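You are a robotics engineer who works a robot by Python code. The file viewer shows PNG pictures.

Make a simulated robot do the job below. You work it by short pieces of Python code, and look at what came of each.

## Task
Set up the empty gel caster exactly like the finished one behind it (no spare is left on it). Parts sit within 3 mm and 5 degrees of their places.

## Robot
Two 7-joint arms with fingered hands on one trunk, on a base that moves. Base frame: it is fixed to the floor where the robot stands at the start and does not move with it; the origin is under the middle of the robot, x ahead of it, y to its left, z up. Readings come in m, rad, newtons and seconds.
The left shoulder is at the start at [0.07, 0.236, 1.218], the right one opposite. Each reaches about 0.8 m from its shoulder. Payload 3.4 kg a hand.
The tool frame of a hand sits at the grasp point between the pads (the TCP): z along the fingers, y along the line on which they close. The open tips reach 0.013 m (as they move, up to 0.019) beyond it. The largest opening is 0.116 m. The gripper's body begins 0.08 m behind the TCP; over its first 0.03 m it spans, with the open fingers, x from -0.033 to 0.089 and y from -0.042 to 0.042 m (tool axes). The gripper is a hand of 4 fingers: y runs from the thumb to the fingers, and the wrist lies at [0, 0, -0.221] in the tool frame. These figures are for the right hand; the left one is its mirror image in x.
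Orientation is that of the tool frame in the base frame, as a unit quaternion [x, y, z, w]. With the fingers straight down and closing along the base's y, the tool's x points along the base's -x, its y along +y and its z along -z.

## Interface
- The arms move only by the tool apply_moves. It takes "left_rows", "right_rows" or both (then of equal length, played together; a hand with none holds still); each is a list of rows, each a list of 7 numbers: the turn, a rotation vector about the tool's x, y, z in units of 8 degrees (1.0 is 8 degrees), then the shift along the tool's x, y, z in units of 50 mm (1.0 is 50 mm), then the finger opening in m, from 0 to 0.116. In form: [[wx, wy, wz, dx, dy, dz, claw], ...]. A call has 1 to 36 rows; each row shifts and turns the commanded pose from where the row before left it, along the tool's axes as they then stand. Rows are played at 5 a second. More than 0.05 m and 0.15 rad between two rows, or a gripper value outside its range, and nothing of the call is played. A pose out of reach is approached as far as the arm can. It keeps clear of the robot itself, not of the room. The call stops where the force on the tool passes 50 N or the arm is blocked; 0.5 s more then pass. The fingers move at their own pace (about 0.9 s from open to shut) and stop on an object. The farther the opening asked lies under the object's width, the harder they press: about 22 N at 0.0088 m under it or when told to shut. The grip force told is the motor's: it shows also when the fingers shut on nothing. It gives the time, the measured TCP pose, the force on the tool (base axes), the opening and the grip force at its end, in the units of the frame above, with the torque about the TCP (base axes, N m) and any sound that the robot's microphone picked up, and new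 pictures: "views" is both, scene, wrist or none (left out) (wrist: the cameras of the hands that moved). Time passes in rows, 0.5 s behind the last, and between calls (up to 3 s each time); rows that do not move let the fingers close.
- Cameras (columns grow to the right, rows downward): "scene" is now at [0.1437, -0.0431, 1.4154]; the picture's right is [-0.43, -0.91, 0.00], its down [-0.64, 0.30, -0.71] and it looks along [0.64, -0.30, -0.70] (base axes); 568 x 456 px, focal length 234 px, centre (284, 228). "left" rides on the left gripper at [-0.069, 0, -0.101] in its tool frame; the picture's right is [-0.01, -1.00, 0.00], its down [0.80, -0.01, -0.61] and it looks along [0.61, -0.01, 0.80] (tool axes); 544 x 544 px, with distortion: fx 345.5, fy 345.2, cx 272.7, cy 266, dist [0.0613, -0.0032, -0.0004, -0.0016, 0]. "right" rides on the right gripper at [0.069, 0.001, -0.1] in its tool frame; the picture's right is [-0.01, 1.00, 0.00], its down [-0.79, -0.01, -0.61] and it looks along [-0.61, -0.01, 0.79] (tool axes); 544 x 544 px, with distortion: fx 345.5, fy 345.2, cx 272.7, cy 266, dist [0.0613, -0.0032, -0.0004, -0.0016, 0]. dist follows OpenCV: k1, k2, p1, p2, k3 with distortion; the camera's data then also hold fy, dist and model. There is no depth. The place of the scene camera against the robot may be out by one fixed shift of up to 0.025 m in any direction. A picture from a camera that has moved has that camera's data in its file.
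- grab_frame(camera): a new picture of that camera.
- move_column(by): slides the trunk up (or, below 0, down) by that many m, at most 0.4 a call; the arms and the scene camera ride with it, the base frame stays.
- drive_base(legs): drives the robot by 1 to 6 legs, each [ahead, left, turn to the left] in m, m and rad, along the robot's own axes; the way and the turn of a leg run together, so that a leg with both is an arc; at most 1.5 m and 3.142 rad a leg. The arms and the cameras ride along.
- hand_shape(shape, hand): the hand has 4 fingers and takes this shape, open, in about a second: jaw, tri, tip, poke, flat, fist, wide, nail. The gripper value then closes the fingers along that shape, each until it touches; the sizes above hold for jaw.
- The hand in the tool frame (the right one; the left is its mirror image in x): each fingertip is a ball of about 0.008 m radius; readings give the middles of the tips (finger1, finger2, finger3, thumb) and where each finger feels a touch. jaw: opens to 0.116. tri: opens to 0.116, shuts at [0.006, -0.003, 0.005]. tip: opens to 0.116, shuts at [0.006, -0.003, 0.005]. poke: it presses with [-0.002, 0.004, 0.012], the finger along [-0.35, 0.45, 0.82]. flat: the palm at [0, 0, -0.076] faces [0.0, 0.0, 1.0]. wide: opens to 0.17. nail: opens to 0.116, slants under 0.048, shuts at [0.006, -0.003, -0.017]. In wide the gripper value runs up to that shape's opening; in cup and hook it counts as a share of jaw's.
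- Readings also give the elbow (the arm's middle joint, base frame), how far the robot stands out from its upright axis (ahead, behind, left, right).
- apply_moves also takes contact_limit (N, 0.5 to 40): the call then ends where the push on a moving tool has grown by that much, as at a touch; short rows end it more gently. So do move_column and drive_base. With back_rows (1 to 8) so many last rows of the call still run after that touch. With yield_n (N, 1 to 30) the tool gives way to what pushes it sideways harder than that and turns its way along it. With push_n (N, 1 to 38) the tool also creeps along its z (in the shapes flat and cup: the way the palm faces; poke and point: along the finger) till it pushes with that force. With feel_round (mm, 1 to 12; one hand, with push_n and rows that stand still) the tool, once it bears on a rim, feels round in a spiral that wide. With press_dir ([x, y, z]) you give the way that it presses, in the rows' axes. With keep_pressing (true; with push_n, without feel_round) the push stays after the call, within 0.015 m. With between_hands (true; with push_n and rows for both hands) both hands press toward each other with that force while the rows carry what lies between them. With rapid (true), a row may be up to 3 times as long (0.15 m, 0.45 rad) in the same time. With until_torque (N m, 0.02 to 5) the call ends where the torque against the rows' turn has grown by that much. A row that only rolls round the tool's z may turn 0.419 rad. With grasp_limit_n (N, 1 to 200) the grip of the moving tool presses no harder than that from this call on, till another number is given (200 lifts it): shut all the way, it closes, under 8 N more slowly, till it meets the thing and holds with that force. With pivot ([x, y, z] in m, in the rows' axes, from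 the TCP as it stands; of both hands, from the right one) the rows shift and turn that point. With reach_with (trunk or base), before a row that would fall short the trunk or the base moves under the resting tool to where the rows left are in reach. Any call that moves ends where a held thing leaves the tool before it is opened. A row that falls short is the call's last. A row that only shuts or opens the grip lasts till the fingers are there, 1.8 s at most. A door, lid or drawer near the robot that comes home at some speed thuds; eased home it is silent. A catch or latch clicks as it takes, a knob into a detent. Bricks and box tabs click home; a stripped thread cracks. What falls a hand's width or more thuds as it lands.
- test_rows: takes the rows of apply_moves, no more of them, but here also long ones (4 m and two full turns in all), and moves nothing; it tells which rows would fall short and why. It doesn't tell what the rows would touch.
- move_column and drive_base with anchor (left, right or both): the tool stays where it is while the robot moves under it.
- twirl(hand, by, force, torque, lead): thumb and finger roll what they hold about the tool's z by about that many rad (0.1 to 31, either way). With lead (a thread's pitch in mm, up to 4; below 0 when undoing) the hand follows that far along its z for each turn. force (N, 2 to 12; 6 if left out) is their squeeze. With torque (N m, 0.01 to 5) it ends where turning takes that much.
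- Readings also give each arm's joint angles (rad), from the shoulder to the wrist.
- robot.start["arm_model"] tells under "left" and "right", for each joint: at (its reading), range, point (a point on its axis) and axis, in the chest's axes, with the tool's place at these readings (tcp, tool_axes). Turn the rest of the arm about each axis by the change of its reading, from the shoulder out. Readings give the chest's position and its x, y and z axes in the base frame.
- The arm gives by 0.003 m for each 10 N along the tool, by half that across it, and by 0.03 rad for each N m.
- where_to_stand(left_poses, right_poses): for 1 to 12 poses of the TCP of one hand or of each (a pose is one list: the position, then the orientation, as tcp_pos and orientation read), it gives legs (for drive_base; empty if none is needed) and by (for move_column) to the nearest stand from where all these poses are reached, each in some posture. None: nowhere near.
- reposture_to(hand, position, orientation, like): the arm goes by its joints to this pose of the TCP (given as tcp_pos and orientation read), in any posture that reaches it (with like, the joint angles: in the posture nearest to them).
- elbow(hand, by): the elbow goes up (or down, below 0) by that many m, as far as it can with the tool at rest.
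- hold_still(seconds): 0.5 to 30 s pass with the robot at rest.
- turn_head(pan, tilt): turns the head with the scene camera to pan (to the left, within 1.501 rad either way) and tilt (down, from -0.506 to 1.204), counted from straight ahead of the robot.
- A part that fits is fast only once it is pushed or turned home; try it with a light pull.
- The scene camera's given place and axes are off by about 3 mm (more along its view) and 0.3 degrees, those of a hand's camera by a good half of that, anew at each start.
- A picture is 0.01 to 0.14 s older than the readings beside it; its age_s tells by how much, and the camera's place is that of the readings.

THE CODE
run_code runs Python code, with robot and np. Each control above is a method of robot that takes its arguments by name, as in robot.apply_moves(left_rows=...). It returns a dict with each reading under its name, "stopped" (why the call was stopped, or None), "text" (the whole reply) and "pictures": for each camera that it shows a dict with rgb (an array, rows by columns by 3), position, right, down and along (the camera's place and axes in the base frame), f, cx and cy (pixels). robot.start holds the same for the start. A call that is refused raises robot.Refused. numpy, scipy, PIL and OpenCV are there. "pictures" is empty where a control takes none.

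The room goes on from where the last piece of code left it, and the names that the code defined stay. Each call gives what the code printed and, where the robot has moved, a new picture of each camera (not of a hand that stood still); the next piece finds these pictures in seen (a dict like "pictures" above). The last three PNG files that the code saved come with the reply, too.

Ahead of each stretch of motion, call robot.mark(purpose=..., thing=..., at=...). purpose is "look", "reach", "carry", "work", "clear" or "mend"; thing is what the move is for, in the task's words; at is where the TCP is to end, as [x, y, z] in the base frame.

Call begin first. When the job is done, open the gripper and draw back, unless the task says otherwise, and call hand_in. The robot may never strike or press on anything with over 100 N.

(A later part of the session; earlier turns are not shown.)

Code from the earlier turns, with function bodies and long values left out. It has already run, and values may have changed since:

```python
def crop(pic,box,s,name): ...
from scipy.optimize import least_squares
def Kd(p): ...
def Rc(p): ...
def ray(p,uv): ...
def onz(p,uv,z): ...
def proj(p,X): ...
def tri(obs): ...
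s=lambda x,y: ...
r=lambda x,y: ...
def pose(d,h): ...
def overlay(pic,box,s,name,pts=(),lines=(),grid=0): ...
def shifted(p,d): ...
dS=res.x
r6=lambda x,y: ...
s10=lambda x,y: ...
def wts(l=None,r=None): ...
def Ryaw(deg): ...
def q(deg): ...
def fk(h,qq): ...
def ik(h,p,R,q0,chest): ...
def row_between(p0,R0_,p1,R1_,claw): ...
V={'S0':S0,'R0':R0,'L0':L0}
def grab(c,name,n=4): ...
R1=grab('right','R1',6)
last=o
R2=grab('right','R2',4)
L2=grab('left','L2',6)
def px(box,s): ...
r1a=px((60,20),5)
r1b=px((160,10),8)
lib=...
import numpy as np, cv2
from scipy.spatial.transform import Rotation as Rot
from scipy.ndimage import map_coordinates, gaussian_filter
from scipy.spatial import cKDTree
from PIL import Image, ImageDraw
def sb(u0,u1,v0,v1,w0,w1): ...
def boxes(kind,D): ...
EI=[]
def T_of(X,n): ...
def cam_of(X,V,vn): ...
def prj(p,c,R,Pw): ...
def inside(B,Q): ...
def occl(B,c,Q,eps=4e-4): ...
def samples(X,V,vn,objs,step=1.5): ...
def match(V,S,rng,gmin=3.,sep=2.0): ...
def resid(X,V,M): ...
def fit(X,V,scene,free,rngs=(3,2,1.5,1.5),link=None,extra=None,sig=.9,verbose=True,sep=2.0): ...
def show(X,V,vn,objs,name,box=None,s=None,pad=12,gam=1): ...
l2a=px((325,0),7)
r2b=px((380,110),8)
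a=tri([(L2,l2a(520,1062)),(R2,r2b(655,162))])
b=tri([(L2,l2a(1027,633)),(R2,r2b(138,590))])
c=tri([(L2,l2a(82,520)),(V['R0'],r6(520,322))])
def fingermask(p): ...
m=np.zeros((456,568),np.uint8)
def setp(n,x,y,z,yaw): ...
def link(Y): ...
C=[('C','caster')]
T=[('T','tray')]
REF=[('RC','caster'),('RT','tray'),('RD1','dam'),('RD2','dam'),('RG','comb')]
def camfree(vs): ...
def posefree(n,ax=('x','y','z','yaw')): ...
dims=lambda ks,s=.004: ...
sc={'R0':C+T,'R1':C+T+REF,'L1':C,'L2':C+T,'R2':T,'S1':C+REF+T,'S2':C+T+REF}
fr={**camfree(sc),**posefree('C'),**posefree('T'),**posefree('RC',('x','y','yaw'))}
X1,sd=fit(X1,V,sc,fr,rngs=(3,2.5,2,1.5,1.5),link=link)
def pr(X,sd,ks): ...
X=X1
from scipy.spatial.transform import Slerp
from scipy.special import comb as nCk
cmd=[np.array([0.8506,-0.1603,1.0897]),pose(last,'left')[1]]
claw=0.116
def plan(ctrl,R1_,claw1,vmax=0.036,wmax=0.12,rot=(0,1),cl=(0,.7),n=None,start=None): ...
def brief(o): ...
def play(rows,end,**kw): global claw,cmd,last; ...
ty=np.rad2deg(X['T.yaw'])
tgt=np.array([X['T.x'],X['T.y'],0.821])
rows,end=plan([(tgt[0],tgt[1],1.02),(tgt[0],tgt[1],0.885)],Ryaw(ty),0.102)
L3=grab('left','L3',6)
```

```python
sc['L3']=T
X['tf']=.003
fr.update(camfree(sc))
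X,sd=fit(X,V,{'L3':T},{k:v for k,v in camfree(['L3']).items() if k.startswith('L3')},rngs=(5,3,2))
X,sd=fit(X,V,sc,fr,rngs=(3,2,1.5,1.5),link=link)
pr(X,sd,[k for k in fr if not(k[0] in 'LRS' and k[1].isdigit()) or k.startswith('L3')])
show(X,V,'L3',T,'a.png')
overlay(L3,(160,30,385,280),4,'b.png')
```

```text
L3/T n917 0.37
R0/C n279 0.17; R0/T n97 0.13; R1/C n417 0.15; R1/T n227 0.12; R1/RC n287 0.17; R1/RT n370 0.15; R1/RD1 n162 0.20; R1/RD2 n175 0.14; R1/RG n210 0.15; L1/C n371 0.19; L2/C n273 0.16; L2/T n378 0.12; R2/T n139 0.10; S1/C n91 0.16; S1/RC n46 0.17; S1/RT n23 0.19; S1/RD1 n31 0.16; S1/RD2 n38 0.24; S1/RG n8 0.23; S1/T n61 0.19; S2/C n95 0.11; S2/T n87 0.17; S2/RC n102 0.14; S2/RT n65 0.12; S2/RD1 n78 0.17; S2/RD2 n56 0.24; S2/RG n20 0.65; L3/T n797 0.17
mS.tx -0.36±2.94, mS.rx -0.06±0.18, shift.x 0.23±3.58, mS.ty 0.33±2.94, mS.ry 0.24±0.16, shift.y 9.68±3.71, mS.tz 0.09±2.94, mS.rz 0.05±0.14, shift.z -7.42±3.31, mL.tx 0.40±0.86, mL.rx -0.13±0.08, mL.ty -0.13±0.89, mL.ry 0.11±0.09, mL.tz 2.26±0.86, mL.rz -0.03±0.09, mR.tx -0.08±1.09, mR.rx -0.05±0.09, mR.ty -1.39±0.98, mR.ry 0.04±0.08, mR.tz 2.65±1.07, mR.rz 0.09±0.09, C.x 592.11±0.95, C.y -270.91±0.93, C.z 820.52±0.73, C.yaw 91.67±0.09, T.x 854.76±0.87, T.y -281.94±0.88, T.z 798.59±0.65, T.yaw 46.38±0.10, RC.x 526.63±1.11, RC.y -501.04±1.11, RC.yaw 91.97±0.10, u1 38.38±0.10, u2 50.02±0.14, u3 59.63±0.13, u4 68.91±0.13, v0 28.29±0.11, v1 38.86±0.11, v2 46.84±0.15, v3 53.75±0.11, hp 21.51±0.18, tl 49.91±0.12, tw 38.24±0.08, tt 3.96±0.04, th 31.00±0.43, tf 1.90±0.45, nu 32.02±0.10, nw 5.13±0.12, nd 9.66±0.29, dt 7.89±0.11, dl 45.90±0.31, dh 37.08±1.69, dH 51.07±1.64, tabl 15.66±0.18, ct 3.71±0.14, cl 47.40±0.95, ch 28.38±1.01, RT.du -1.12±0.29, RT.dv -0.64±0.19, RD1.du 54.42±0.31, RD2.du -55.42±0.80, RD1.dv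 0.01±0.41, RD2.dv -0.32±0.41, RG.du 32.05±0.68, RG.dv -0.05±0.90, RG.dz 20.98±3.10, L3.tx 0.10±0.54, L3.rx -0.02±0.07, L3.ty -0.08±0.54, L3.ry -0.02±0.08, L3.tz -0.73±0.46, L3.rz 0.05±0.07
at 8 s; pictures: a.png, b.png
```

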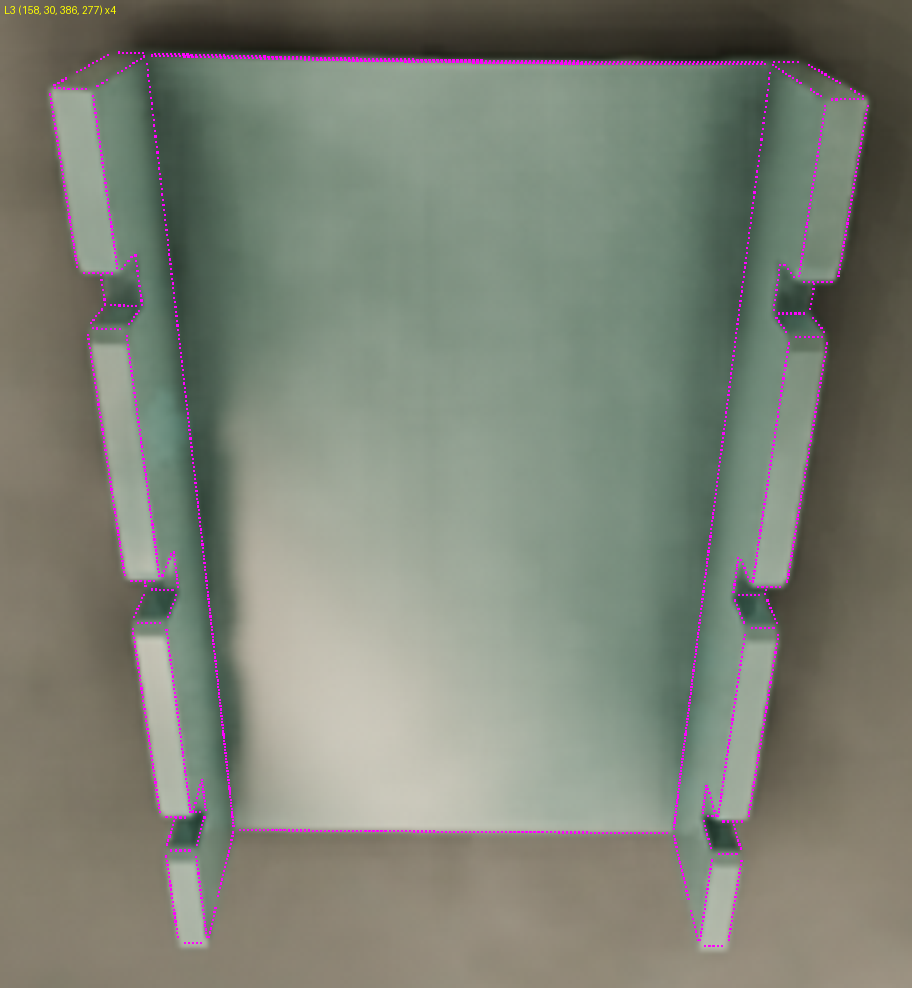

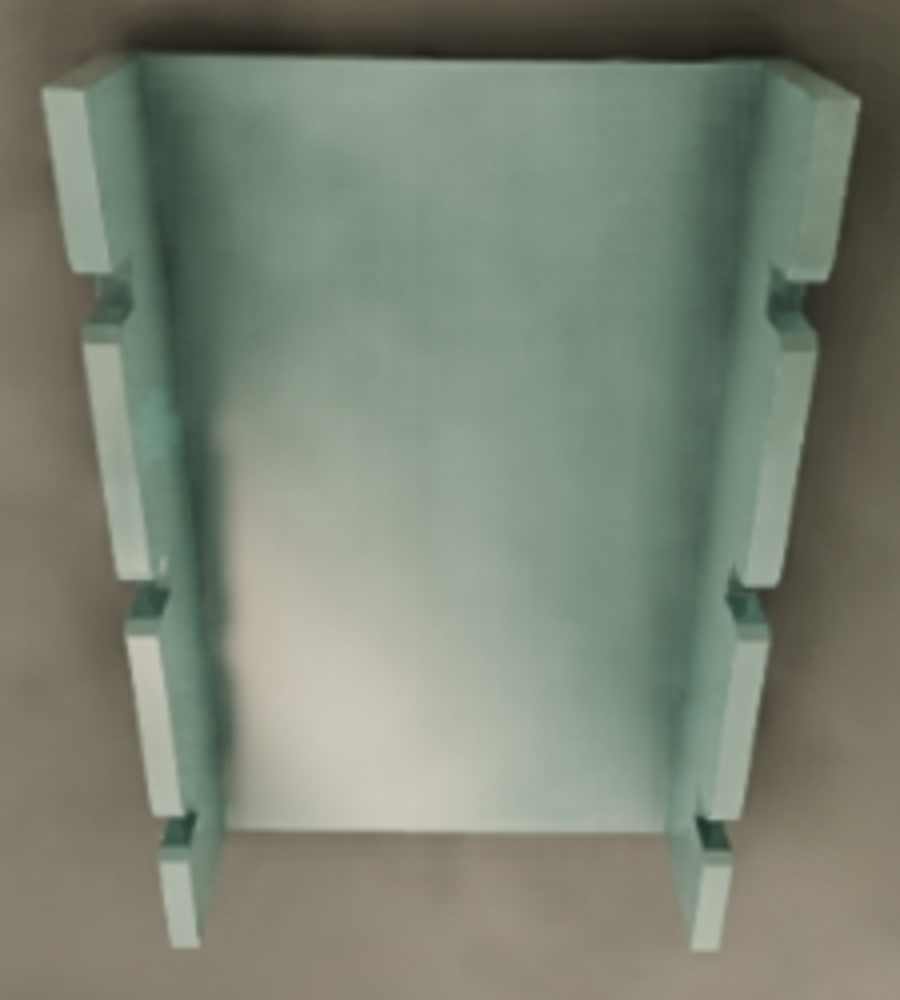

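```python
tgt=np.array([0.8552,-0.2822,0.821])
rows,end=plan([tgt],Ryaw(46.4),0.092,vmax=0.022,cl=(0,1))
rows+= [[0,0,0,0,0,0,0.080],[0,0,0,0,0,0,0.069],[0,0,0,0,0,0,0.069]]
robot.mark(purpose="reach",thing="gel tray",at=list(map(float,tgt)))
o=play(rows,end)
L4=grab('left','L4',6); print(L4['position'])
show(X,V,'L4',T,'a.png',box=(0,0,544,544),s=2)
```

```text
t 11.2 stopped None | tcp [ 0.8535 -0.28    0.8227] cmd [ 0.8552 -0.2822  0.821 ] | rot err(deg,base) [ 0.15 -0.06  0.01]
  F [0.1, 0.0, -0.6] T [0.0, -0.01, 0.02] gap 0.0712 grip 4.5 q [1.346, -0.014, -1.847, 1.042, -1.641, 1.223, 0.342] elbow [0.6948, -0.0375, 1.1509]
  left_mean force: [-0.12, -0.04, 0.05]
  left_fingertips: [[-0.0197, 0.0448, 0.0053], [0.0192, 0.044, 0.0053], [0.0196, -0.0441, 0.0049], [-0.0187, -0.0443, 0.0045]]
  left_touch: [[-0.0182, 0.0386, 0.0051], [0.0186, 0.038, 0.0053], [0.0189, -0.0374, 0.0047], [-0.0189, -0.0372, 0.0042]]
  left joints allow a turn about the tool's z of: [3.316, -2.618]
  robot x, y, heading: [0.3614, -0.2411, -0.004]
  chest position: [0.3634, -0.2425, 1.2182]
[ 0.8988 -0.2303  0.9235]
at 11 s; pictures: scene, left, a.png
```

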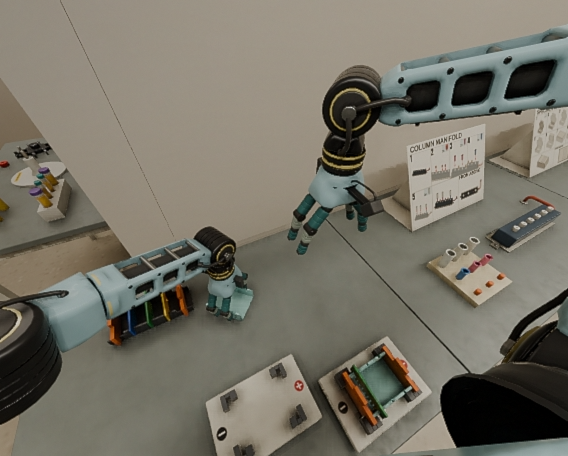

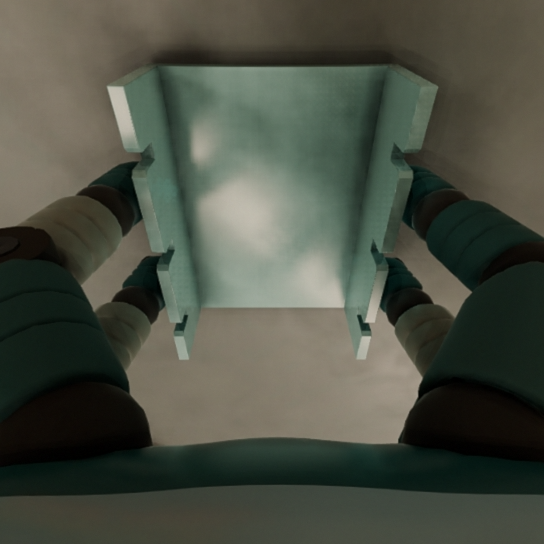

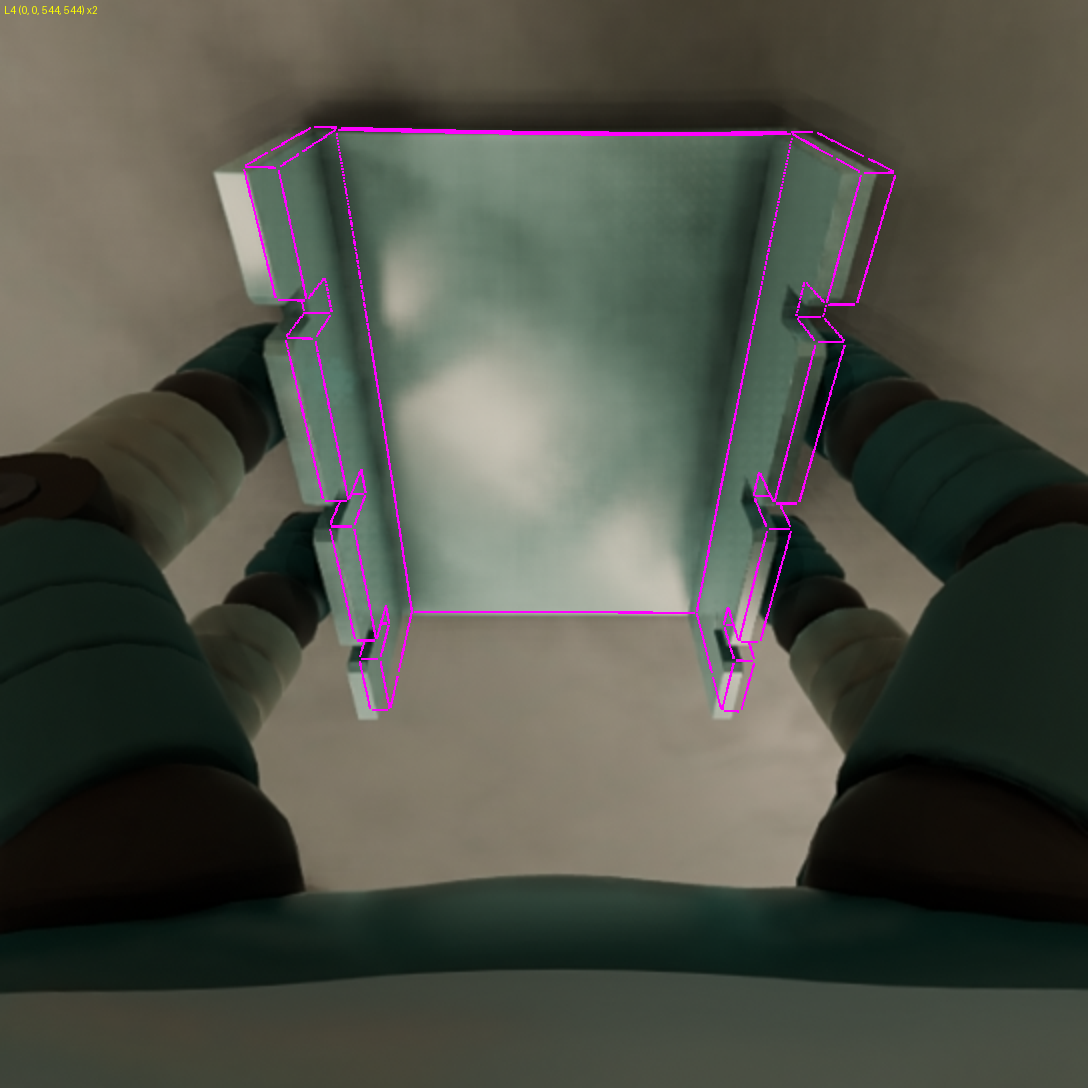

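```python
claw=0.064
hov=np.array([0.5925,-0.2712,0.878])
rows,end=plan([(0.8552,-0.2822,0.93),(0.70,-0.275,0.92),(hov[0],hov[1],0.94),hov],Ryaw(91.67),0.064,rot=(.12,.85))
rows=[[0,0,0,0,0,0,0.064]]+rows
print(len(rows),robot.test_rows(left_rows=rows)['text'])
robot.mark(purpose="carry",thing="gel tray",at=[0.592,-0.271,0.844])
o=play(rows,end)
L5=grab('left','L5',6); print(L5['position'])
show(X,V,'L5',C,'a.png',box=(0,0,544,544),s=2)
```

```text
14 every row is in reach
left fingertips at the last pose, as now bent (base frame): [[0.545, -0.254, 0.873], [0.547, -0.292, 0.873], [0.635, -0.289, 0.873], [0.634, -0.251, 0.874]]
t 14.6 stopped None | tcp [ 0.5889 -0.2711  0.8775] cmd [ 0.5925 -0.2712  0.878 ] | rot err(deg,base) [-0.24 -0.25  0.11]
  F [0.3, -0.1, -1.1] T [-0.01, 0.0, 0.01] gap 0.0693 grip 13.3 q [1.489, 0.117, -1.927, 2.147, -1.855, 1.312, 2.114] elbow [0.7021, 0.0, 1.1819]
  left_fingertips: [[-0.0188, 0.0445, 0.005], [0.0192, 0.044, 0.0053], [0.0185, -0.043, 0.0051], [-0.0188, -0.0417, 0.0046]]
  left_touch: [[-0.0186, 0.0389, 0.0052], [0.0189, 0.0384, 0.005], [0.0189, -0.0379, 0.0048], [-0.0187, -0.0372, 0.0045]]
  left joints allow a turn about the tool's z of: [5.061, -1.222]
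  robot x, y, heading: [0.3614, -0.2411, -0.004]
  chest position: [0.3632, -0.244, 1.2164]
[ 0.5855 -0.2005  0.9775]
at 15 s; pictures: scene, left, a.png
```

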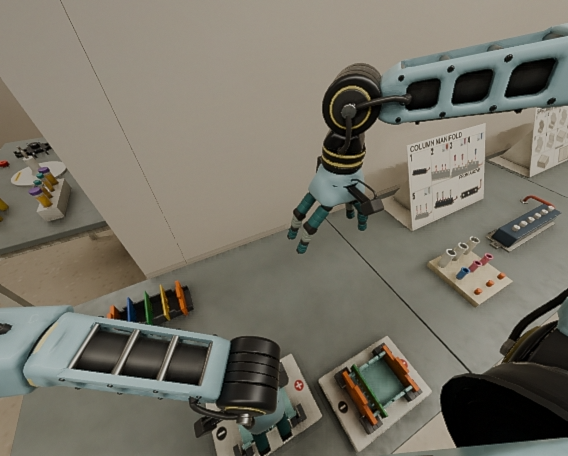

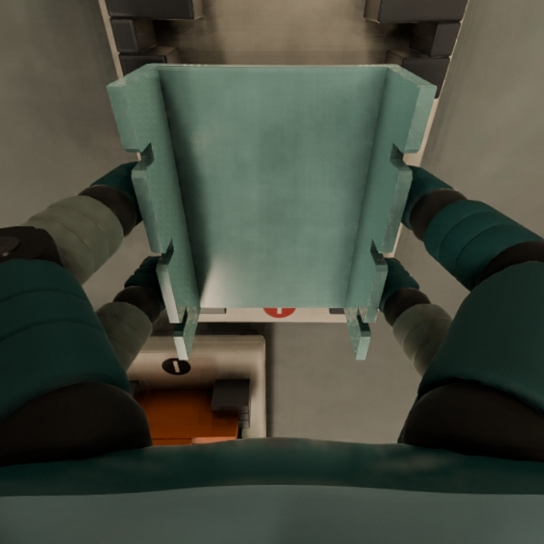

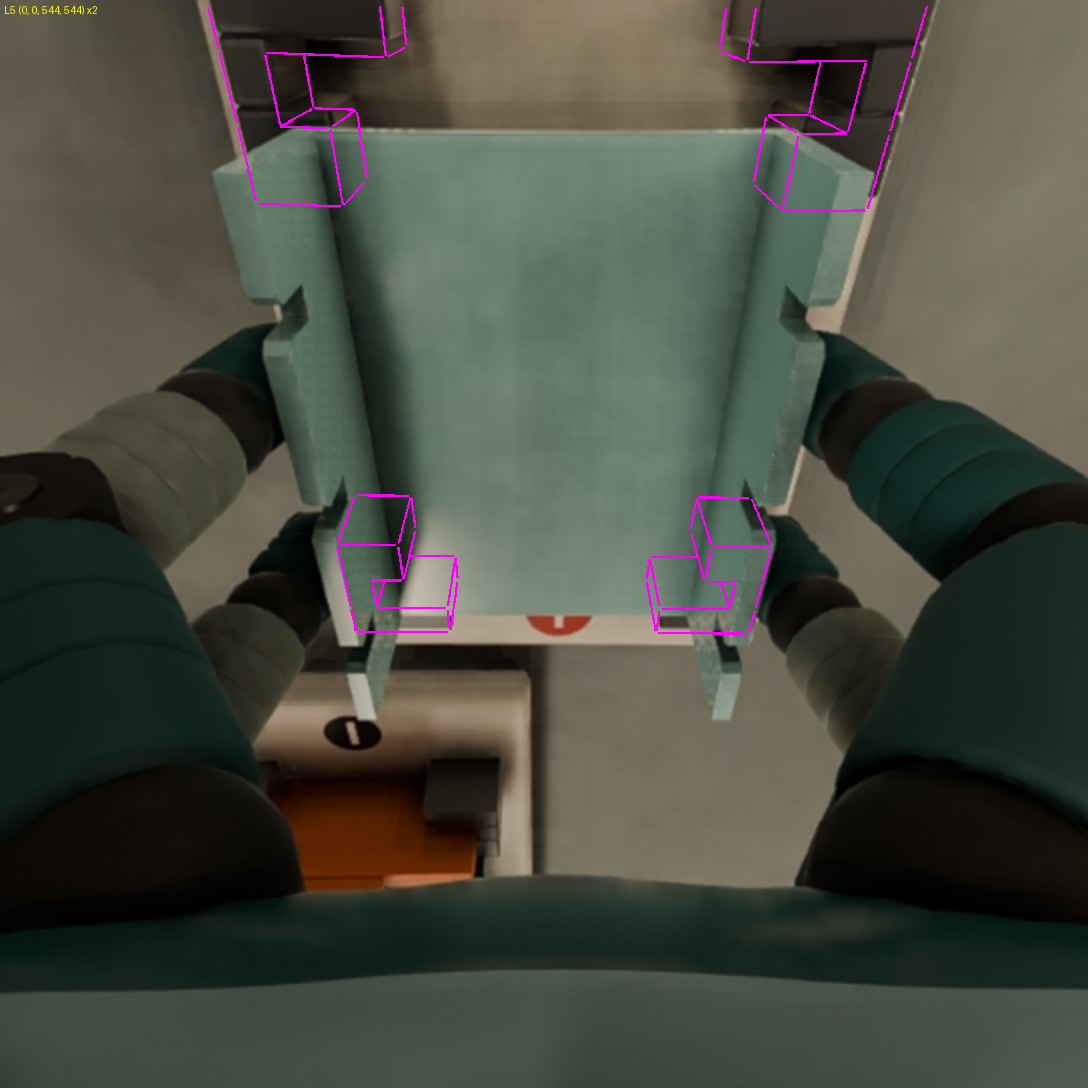

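```python
def enh(p,box,s,name,gam=.55,grid=10):
    q=dict(p); q['rgb']=np.clip(255*(p['f32']/255)**gam,0,255).astype(np.uint8); return overlay(q,box,s,name,grid=grid)
L5=grab('left','L5',12)
enh(L5,(90,0,230,110),9,'a.png'); enh(L5,(340,0,480,110),9,'b.png'); enh(L5,(120,280,400,445),5,'c.png')
```

```text
at 15 s; pictures: a.png, b.png, c.png
```

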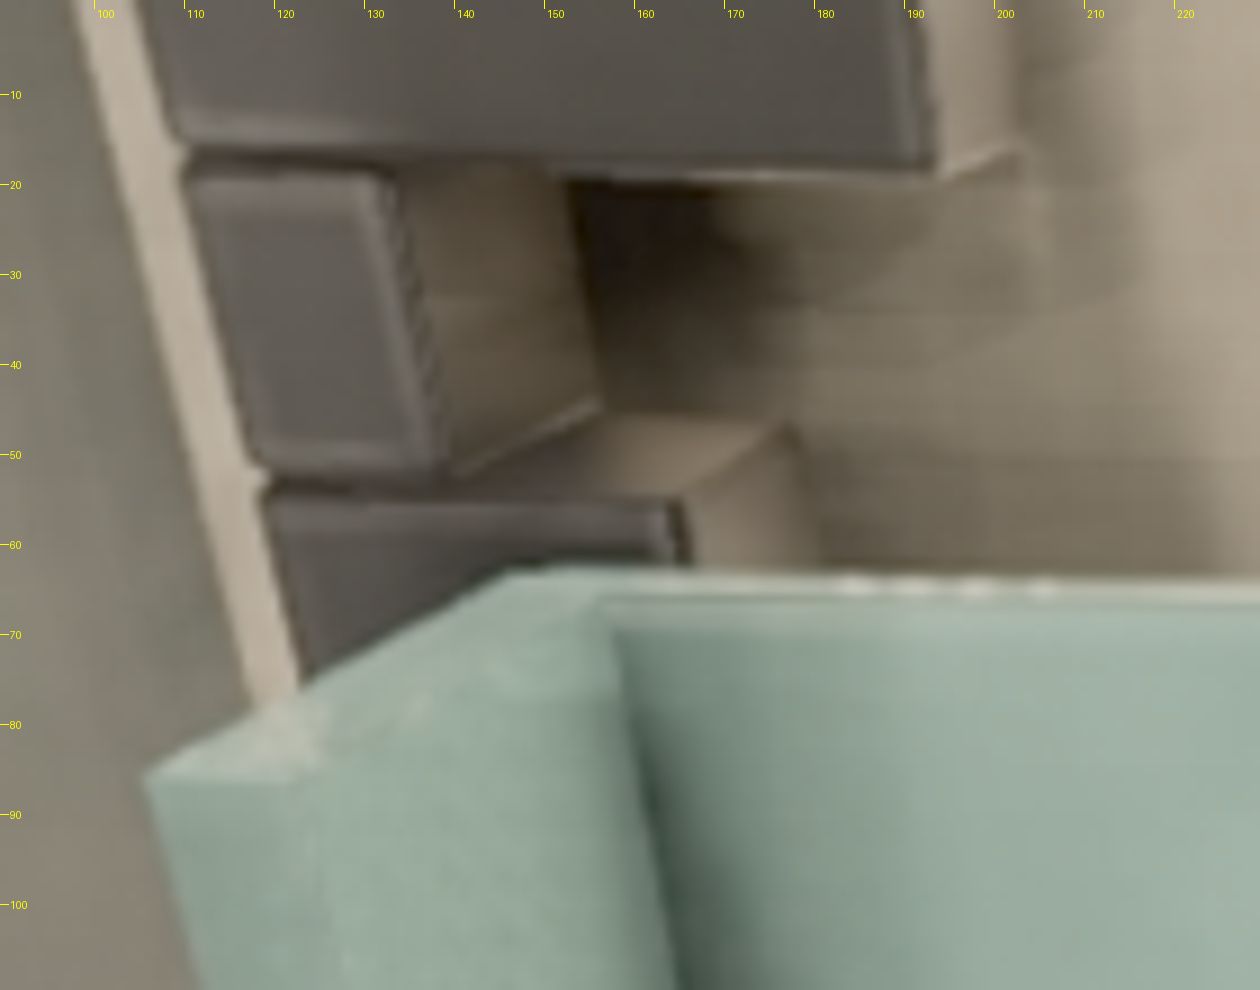

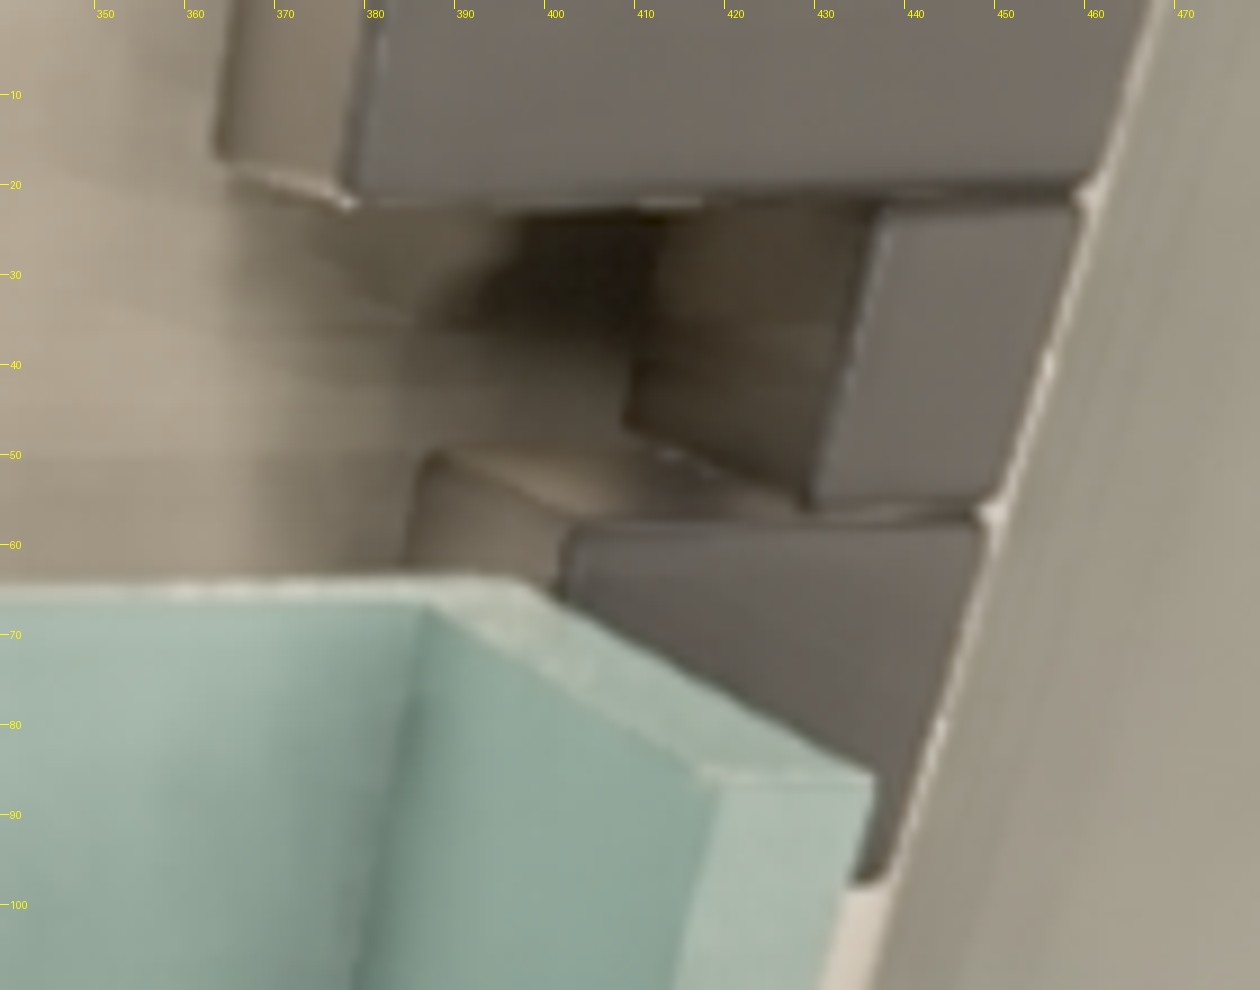

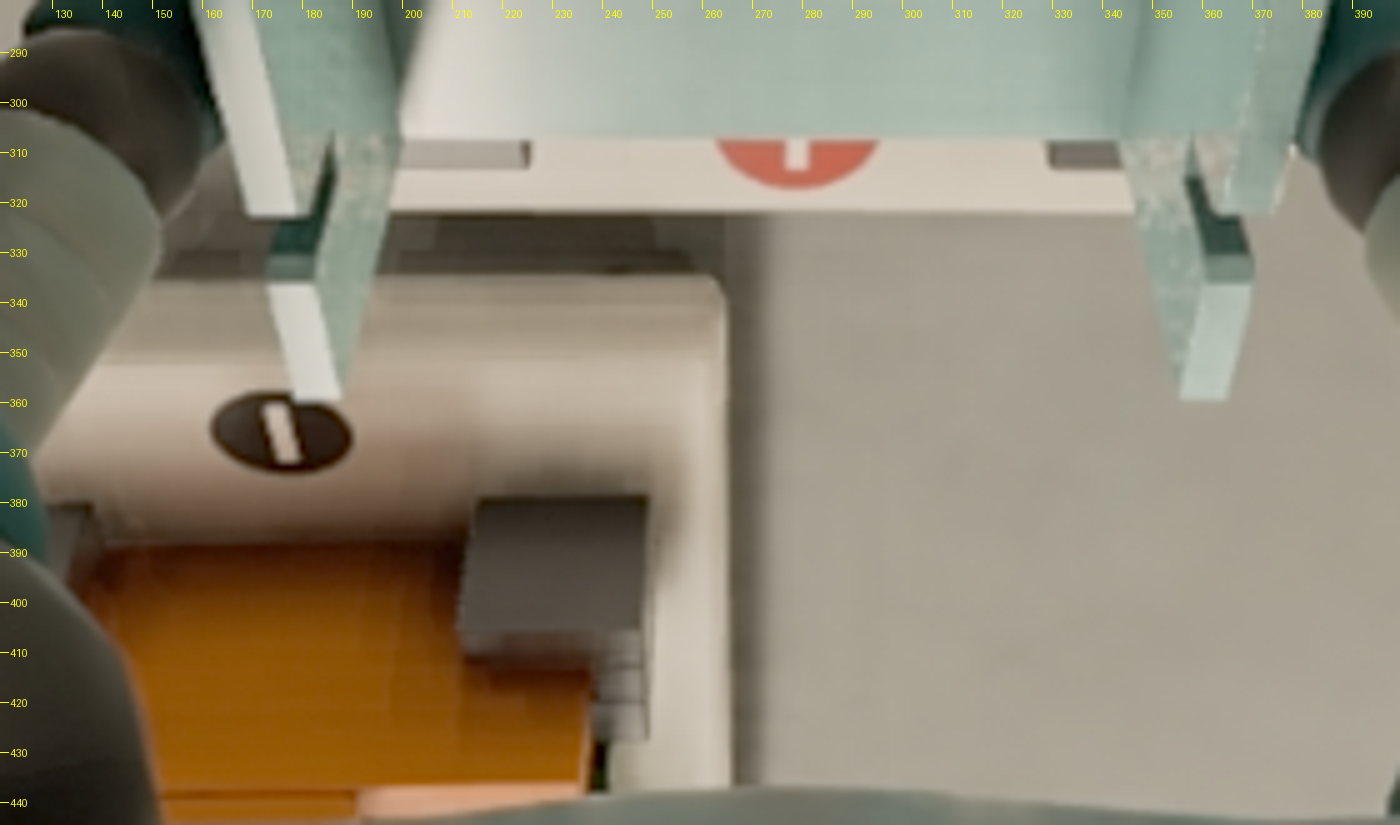

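```python
lib=lib.replace("""                if k=='caster' and i==0: continue
""","""                if k=='caster' and i==0: continue
                if k=='tray' and ax==1 and a[2]==1 and i not in(0,1,6):
                    j=(i-2)%5
                    if not((j==0 and a[0]==0) or (j==3 and a[0]==1)): continue
""")
open('ef.py','w').write(lib); exec(lib)
def W(X,n,q_):
    t,R=T_of(X,n); return np.array(q_,float)@R.T+t
def ptfit(X,vn,items,free):
    ks=list(free);x0=np.array([X.get(k,0.) for k in ks]);mu=np.array([X.get(k,0.) if free[k][0] is None else free[k][0] for k in ks]);sg=np.array([free[k][1] for k in ks])
    def f(x):
        Y=dict(X);Y.update(zip(ks,x));c,R=cam_of(Y,V,vn)
        return np.r_[np.concatenate([(prj(V[vn],c,R,W(Y,n,[q_]))[0]-uv)/.6 for n,q_,uv in items]),(x-mu)/sg]
    r_=least_squares(f,x0,x_scale=sg);Y=dict(X);Y.update(zip(ks,r_.x));print('pt res px',(r_.fun[:2*len(items)]*.6).round(1));return Y
def loose(vn,t=.003,r=.005): return {**{vn+'.t'+a:(0,t) for a in 'xyz'},**{vn+'.r'+a:(0,r) for a in 'xyz'}}
D=X
it=[('C',(D['u3'],D['v0'],D['hp']),(193.3,18.5)),('C',(D['u3'],-D['v0'],D['hp']),(377.5,22)),('C',(D['u3'],D['v0'],0),(202.5,16.5)),('C',(D['u3'],-D['v0'],0),(363.5,17.5)),
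('C',(D['u2'],D['v1'],D['hp']),(165.5,54)),('C',(D['u2'],-D['v1'],D['hp']),(402,57.5)),('C',(D['u2'],D['v3'],D['hp']),(118,53)),('C',(D['u2'],-D['v3'],D['hp']),(449.5,56.5)),
('C',(D['u3'],D['v3'],D['hp']),(109,17)),('C',(D['u3'],-D['v3'],D['hp']),(460.5,21)),('C',(-D['u4'],D['v0'],D['hp']),(225.5,313.3)),('C',(-D['u4'],-D['v0'],D['hp']),(329.5,313.3)),('C',(D['u1'],-D['v3'],D['hp']),(438,98.3))]
X=ptfit(X,'L5',it,loose('L5')); pr(X,{},list(loose('L5')))
setp('T5',.589,-.271,.8545,np.deg2rad(91.7))
it=[('T5',(D['tl'],D['tw'],D['th']),(105.5,85.7)),('T5',(D['tl'],-D['tw'],D['th']),(436.8,85.7)),('T5',(D['tl'],D['tw'],0),(145.5,62.8)),('T5',(D['tl'],-D['tw'],0),(397,64)),
('T5',(-D['tl'],D['tw'],D['th']),(178.3,359.5)),('T5',(-D['tl'],-D['tw'],D['th']),(365,359.5)),('T5',(-D['tl'],D['tw']-D['tt'],D['tf']),(199,307)),('T5',(-D['tl'],-D['tw']+D['tt'],D['tf']),(343,307.3))]
P6=('x','y','z','yaw','rx','ry')
X=ptfit(X,'T5' and 'L5',it,posefree('T5',P6)); pr(X,{},list(posefree('T5',P6)))
def rel(X,n,ref='C'):
    t,R=T_of(X,n);tc,Rc_=T_of(X,ref)
    print(n,'in',ref,'pos mm',((t-tc)@Rc_*1000).round(2),'rot deg (u,v,w)',np.rad2deg(Rot.from_matrix(Rc_.T@R).as_rotvec()).round(2))
rel(X,'T5')
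sc['L5']=C+[('T5','tray')]+[('RC','caster'),('RD1','dam')]
m=np.zeros((544,544),np.uint8);cv2.fillPoly(m,[np.array([(0,225),(80,185),(105,165),(134,160),(143,215),(122,240),(150,253),(160,258),(164,305),(128,372),(154,435),(395,435),(418,372),(380,312),(390,255),(420,262),(402,225),(412,163),(440,175),(544,235),(544,544),(0,544)])],1);L5['mask']=m>0
fr.update(loose('L5',.002,.003));fr.update(posefree('T5',P6))
X,sd=fit(X,V,sc,fr,rngs=(2.5,2,1.5,1.5),link=link)
pr(X,sd,[k for k in fr if not(k[0] in 'LRS' and k[1].isdigit()) or k.startswith('L5')]);rel(X,'T5')
show(X,V,'L5',sc['L5'],'a.png',box=(90,0,480,240),gam=.6);show(X,V,'L5',sc['L5'],'b.png',box=(110,230,420,445),gam=.6)
```

```text
pt res px [ 0.3  0.5 -0.6 -0.7  1.4 -1.3 -0.8 -0.2 -0.4  1.6  1.1  0.9  0.2  0.8 -0.3  1.2 -0.2 -1.5 -0.  -1.   0.1 -0.  -0.1  0.4 -0.5 -0.6]
L5.tx -0.48±0.00, L5.ty -2.53±0.00, L5.tz -0.14±0.00, L5.rx 0.11±0.00, L5.ry 0.06±0.00, L5.rz -0.03±0.00
pt res px [-0.1 -1.2  0.  -0.  -1.6  1.5  1.3  1.3 -0.4 -1.2  0.  -1.7  0.7  1.1  0.3  0.6]
T5.x 588.28±0.00, T5.y -271.44±0.00, T5.z 854.38±0.00, T5.yaw 92.15±0.00, T5.rx -0.04±0.00, T5.ry 0.42±0.00
T5 in C pos mm [-0.42  3.85 33.87] rot deg (u,v,w) [-0.04  0.42  0.48]
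R0/C n284 0.17; R0/T n92 0.10; R1/C n421 0.18; R1/T n204 0.11; R1/RC n282 0.18; R1/RT n405 0.16; R1/RD1 n199 0.19; R1/RD2 n177 0.14; R1/RG n214 0.15; L1/C n376 0.20; L2/C n274 0.17; L2/T n362 0.16; R2/T n127 0.10; S1/C n89 0.15; S1/RC n44 0.17; S1/RT n35 0.17; S1/RD1 n44 0.26; S1/RD2 n37 0.28; S1/RG n9 0.31; S1/T n60 0.14; S2/C n96 0.11; S2/T n87 0.15; S2/RC n101 0.12; S2/RT n65 0.10; S2/RD1 n96 0.19; S2/RD2 n55 0.25; S2/RG n21 0.61; L3/T n772 0.15; L5/C n422 0.26; L5/T5 n1277 0.15; L5/RC n115 0.16; L5/RD1 n44 0.11
mS.tx -0.37±2.94, mS.rx -0.13±0.18, shift.x 0.41±3.55, mS.ty 0.31±2.94, mS.ry 0.29±0.16, shift.y 9.96±3.68, mS.tz 0.08±2.94, mS.rz 0.07±0.14, shift.z -6.88±3.29, mL.tx -0.13±0.79, mL.rx -0.15±0.07, mL.ty -0.31±0.76, mL.ry 0.14±0.08, mL.tz 2.64±0.72, mL.rz 0.02±0.09, mR.tx 0.15±1.02, mR.rx -0.00±0.08, mR.ty -1.54±0.85, mR.ry 0.03±0.08, mR.tz 2.49±0.99, mR.rz 0.11±0.09, C.x 591.77±0.86, C.y -270.65±0.85, C.z 820.20±0.35, C.yaw 91.64±0.09, T.x 854.37±0.79, T.y -281.77±0.80, T.z 798.38±0.48, T.yaw 46.36±0.10, RC.x 526.01±1.01, RC.y -501.09±1.01, RC.yaw 91.94±0.10, u1 38.40±0.09, u2 50.18±0.11, u3 59.61±0.11, u4 68.97±0.12, v0 28.12±0.07, v1 38.85±0.09, v2 47.11±0.10, v3 53.83±0.10, hp 21.45±0.14, tl 50.15±0.11, tw 38.11±0.08, tt 3.85±0.02, th 31.48±0.38, tf 1.32±0.40, nu 32.14±0.08, nw 4.92±0.08, nd 10.02±0.12, dt 7.88±0.11, dl 45.84±0.25, dh 36.79±0.98, dH 50.75±0.96, tabl 15.65±0.17, ct 3.70±0.14, cl 47.23±0.95, ch 28.61±0.99, RT.du -0.76±0.21, RT.dv -0.47±0.14, RD1.du 54.63±0.20, RD2.du -55.15±0.51, RD1.dv 0.08±0.30, RD2.dv -0.26±0.30, RG.du 32.44±0.67, RG.dv 0.17±0.90, RG.dz 21.28±3.05, L5.tx -0.62±0.98, L5.ty -2.24±0.97, L5.tz -0.41±0.50, L5.rx 0.10±0.09, L5.ry -0.03±0.12, L5.rz -0.01±0.07, T5.x 587.96±0.86, T5.y -271.54±0.86, T5.z 853.64±0.41, T5.yaw 92.19±0.09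, T5.rx -0.28±0.12, T5.ry 0.30±0.07
T5 in C pos mm [-0.77  3.84 33.44] rot deg (u,v,w) [-0.28  0.3   0.55]
at 15 s; pictures: a.png, b.png
```

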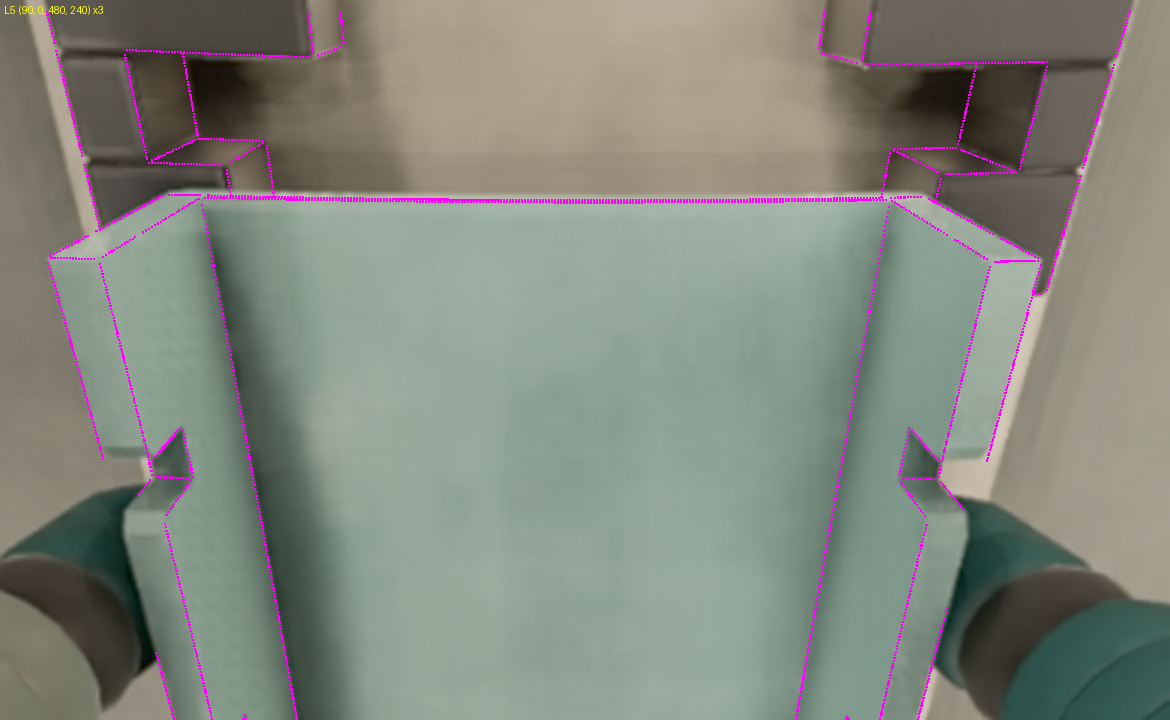

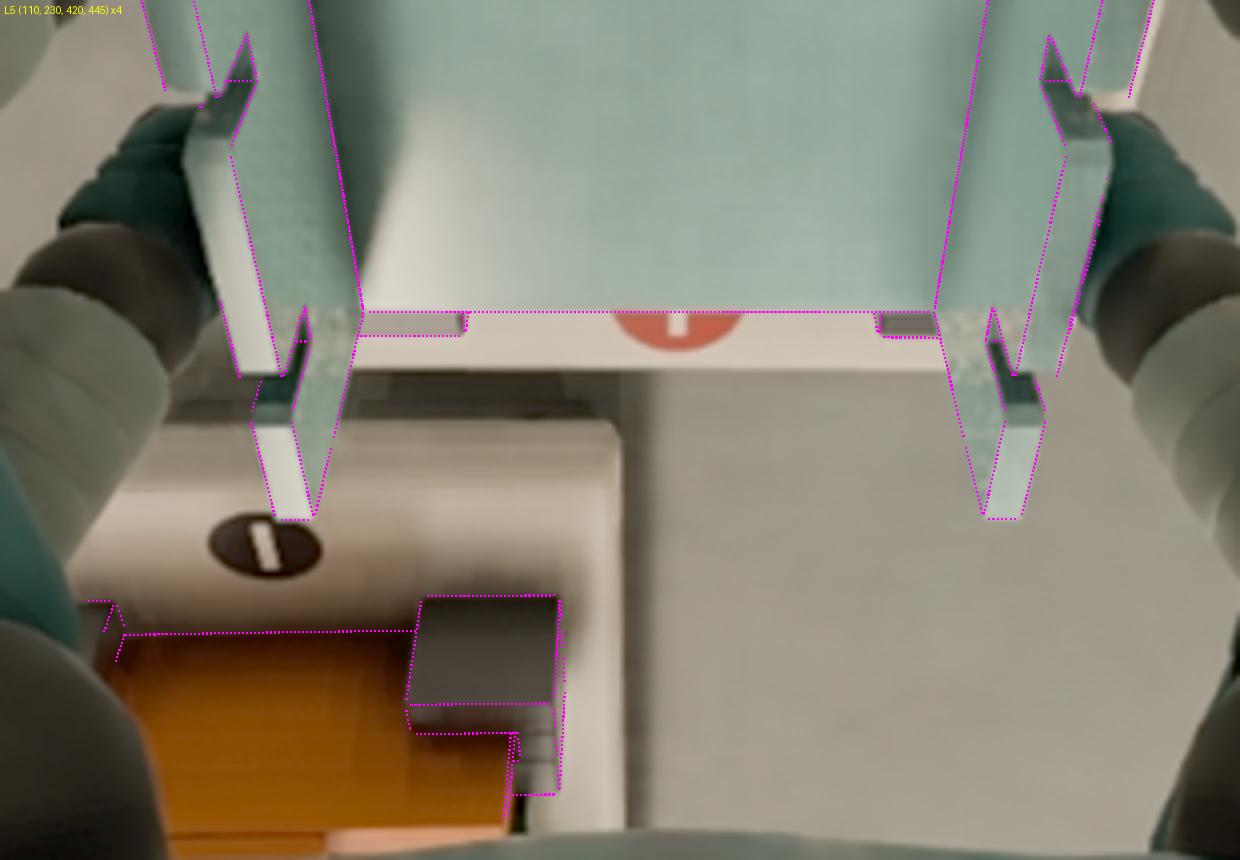

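```python
Xb=dict(X)
dz=.0035
X['tf']=X['tf']+dz+.0005; X['th']+=dz; X['T.z']-=dz; X['T5.z']-=dz; X['RG.dz']+=0
fr['tf']=(None,.001)
X,sd=fit(X,V,sc,fr,rngs=(2,1.5,1.5,1.2,1.2),link=link)
pr(X,sd,[k for k in fr if not(k[0] in 'LRS' and k[1].isdigit()) or k.startswith('L5')]);rel(X,'T5')
show(X,V,'L5',sc['L5'],'a.png',box=(95,0,235,120),gam=.6);show(X,V,'L5',sc['L5'],'b.png',box=(330,0,470,120),gam=.6);show(X,V,'R1',REF,'c.png')
```

```text
R0/C n282 0.17; R0/T n66 0.13; R1/C n419 0.18; R1/T n193 0.16; R1/RC n281 0.16; R1/RT n356 0.14; R1/RD1 n162 0.19; R1/RD2 n172 0.13; R1/RG n210 0.15; L1/C n368 0.19; L2/C n269 0.17; L2/T n349 0.16; R2/T n128 0.11; S1/C n88 0.15; S1/RC n48 0.17; S1/RT n22 0.14; S1/RD1 n31 0.15; S1/RD2 n34 0.20; S1/RG n7 0.19; S1/T n46 0.30; S2/C n95 0.12; S2/T n57 0.33; S2/RC n100 0.11; S2/RT n67 0.13; S2/RD1 n78 0.19; S2/RD2 n58 0.23; S2/RG n20 0.55; L3/T n764 0.15; L5/C n387 0.18; L5/T5 n1547 0.14; L5/RC n110 0.15
mS.tx -0.38±2.94, mS.rx -0.11±0.19, shift.x 0.70±3.63, mS.ty 0.27±2.94, mS.ry 0.28±0.17, shift.y 10.12±3.72, mS.tz 0.05±2.94, mS.rz 0.06±0.15, shift.z -5.60±3.33, mL.tx -0.07±0.79, mL.rx -0.16±0.07, mL.ty 0.74±0.84, mL.ry 0.13±0.08, mL.tz 1.11±0.84, mL.rz 0.03±0.09, mR.tx 0.26±1.02, mR.rx -0.03±0.09, mR.ty -0.45±0.97, mR.ry 0.05±0.08, mR.tz 1.35±1.04, mR.rz 0.12±0.09, C.x 592.00±0.86, C.y -270.47±0.85, C.z 822.56±0.76, C.yaw 91.64±0.09, T.x 854.40±0.79, T.y -281.58±0.80, T.z 797.96±0.64, T.yaw 46.33±0.10, RC.x 526.30±1.01, RC.y -500.51±1.02, RC.yaw 91.93±0.10, u1 38.35±0.09, u2 50.06±0.11, u3 59.58±0.12, u4 68.85±0.13, v0 28.08±0.07, v1 38.83±0.10, v2 47.03±0.10, v3 53.74±0.10, hp 21.43±0.14, tl 50.08±0.11, tw 38.04±0.08, tt 3.85±0.02, th 34.35±0.21, tf 4.26±0.19, nu 32.07±0.08, nw 4.93±0.08, nd 9.97±0.12, dt 7.89±0.12, dl 45.95±0.32, dh 38.26±1.71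, dH 52.05±1.66, tabl 15.67±0.18, ct 3.71±0.14, cl 47.53±0.96, ch 28.42±1.05, RT.du -0.62±0.28, RT.dv -0.39±0.18, RD1.du 54.32±0.31, RD2.du -55.61±0.81, RD1.dv -0.15±0.41, RD2.dv -0.48±0.42, RG.du 31.88±0.69, RG.dv -0.15±0.91, RG.dz 22.00±3.12, L5.tx -0.38±0.98, L5.ty -2.33±0.97, L5.tz -0.17±0.51, L5.rx 0.12±0.09, L5.ry -0.02±0.12, L5.rz -0.01±0.07, T5.x 588.20±0.87, T5.y -271.39±0.87, T5.z 853.02±0.61, T5.yaw 92.16±0.09, T5.rx -0.27±0.13, T5.ry 0.28±0.08
T5 in C pos mm [-0.81  3.83 30.46] rot deg (u,v,w) [-0.27  0.28  0.53]
at 15 s; pictures: a.png, b.png, c.png
```

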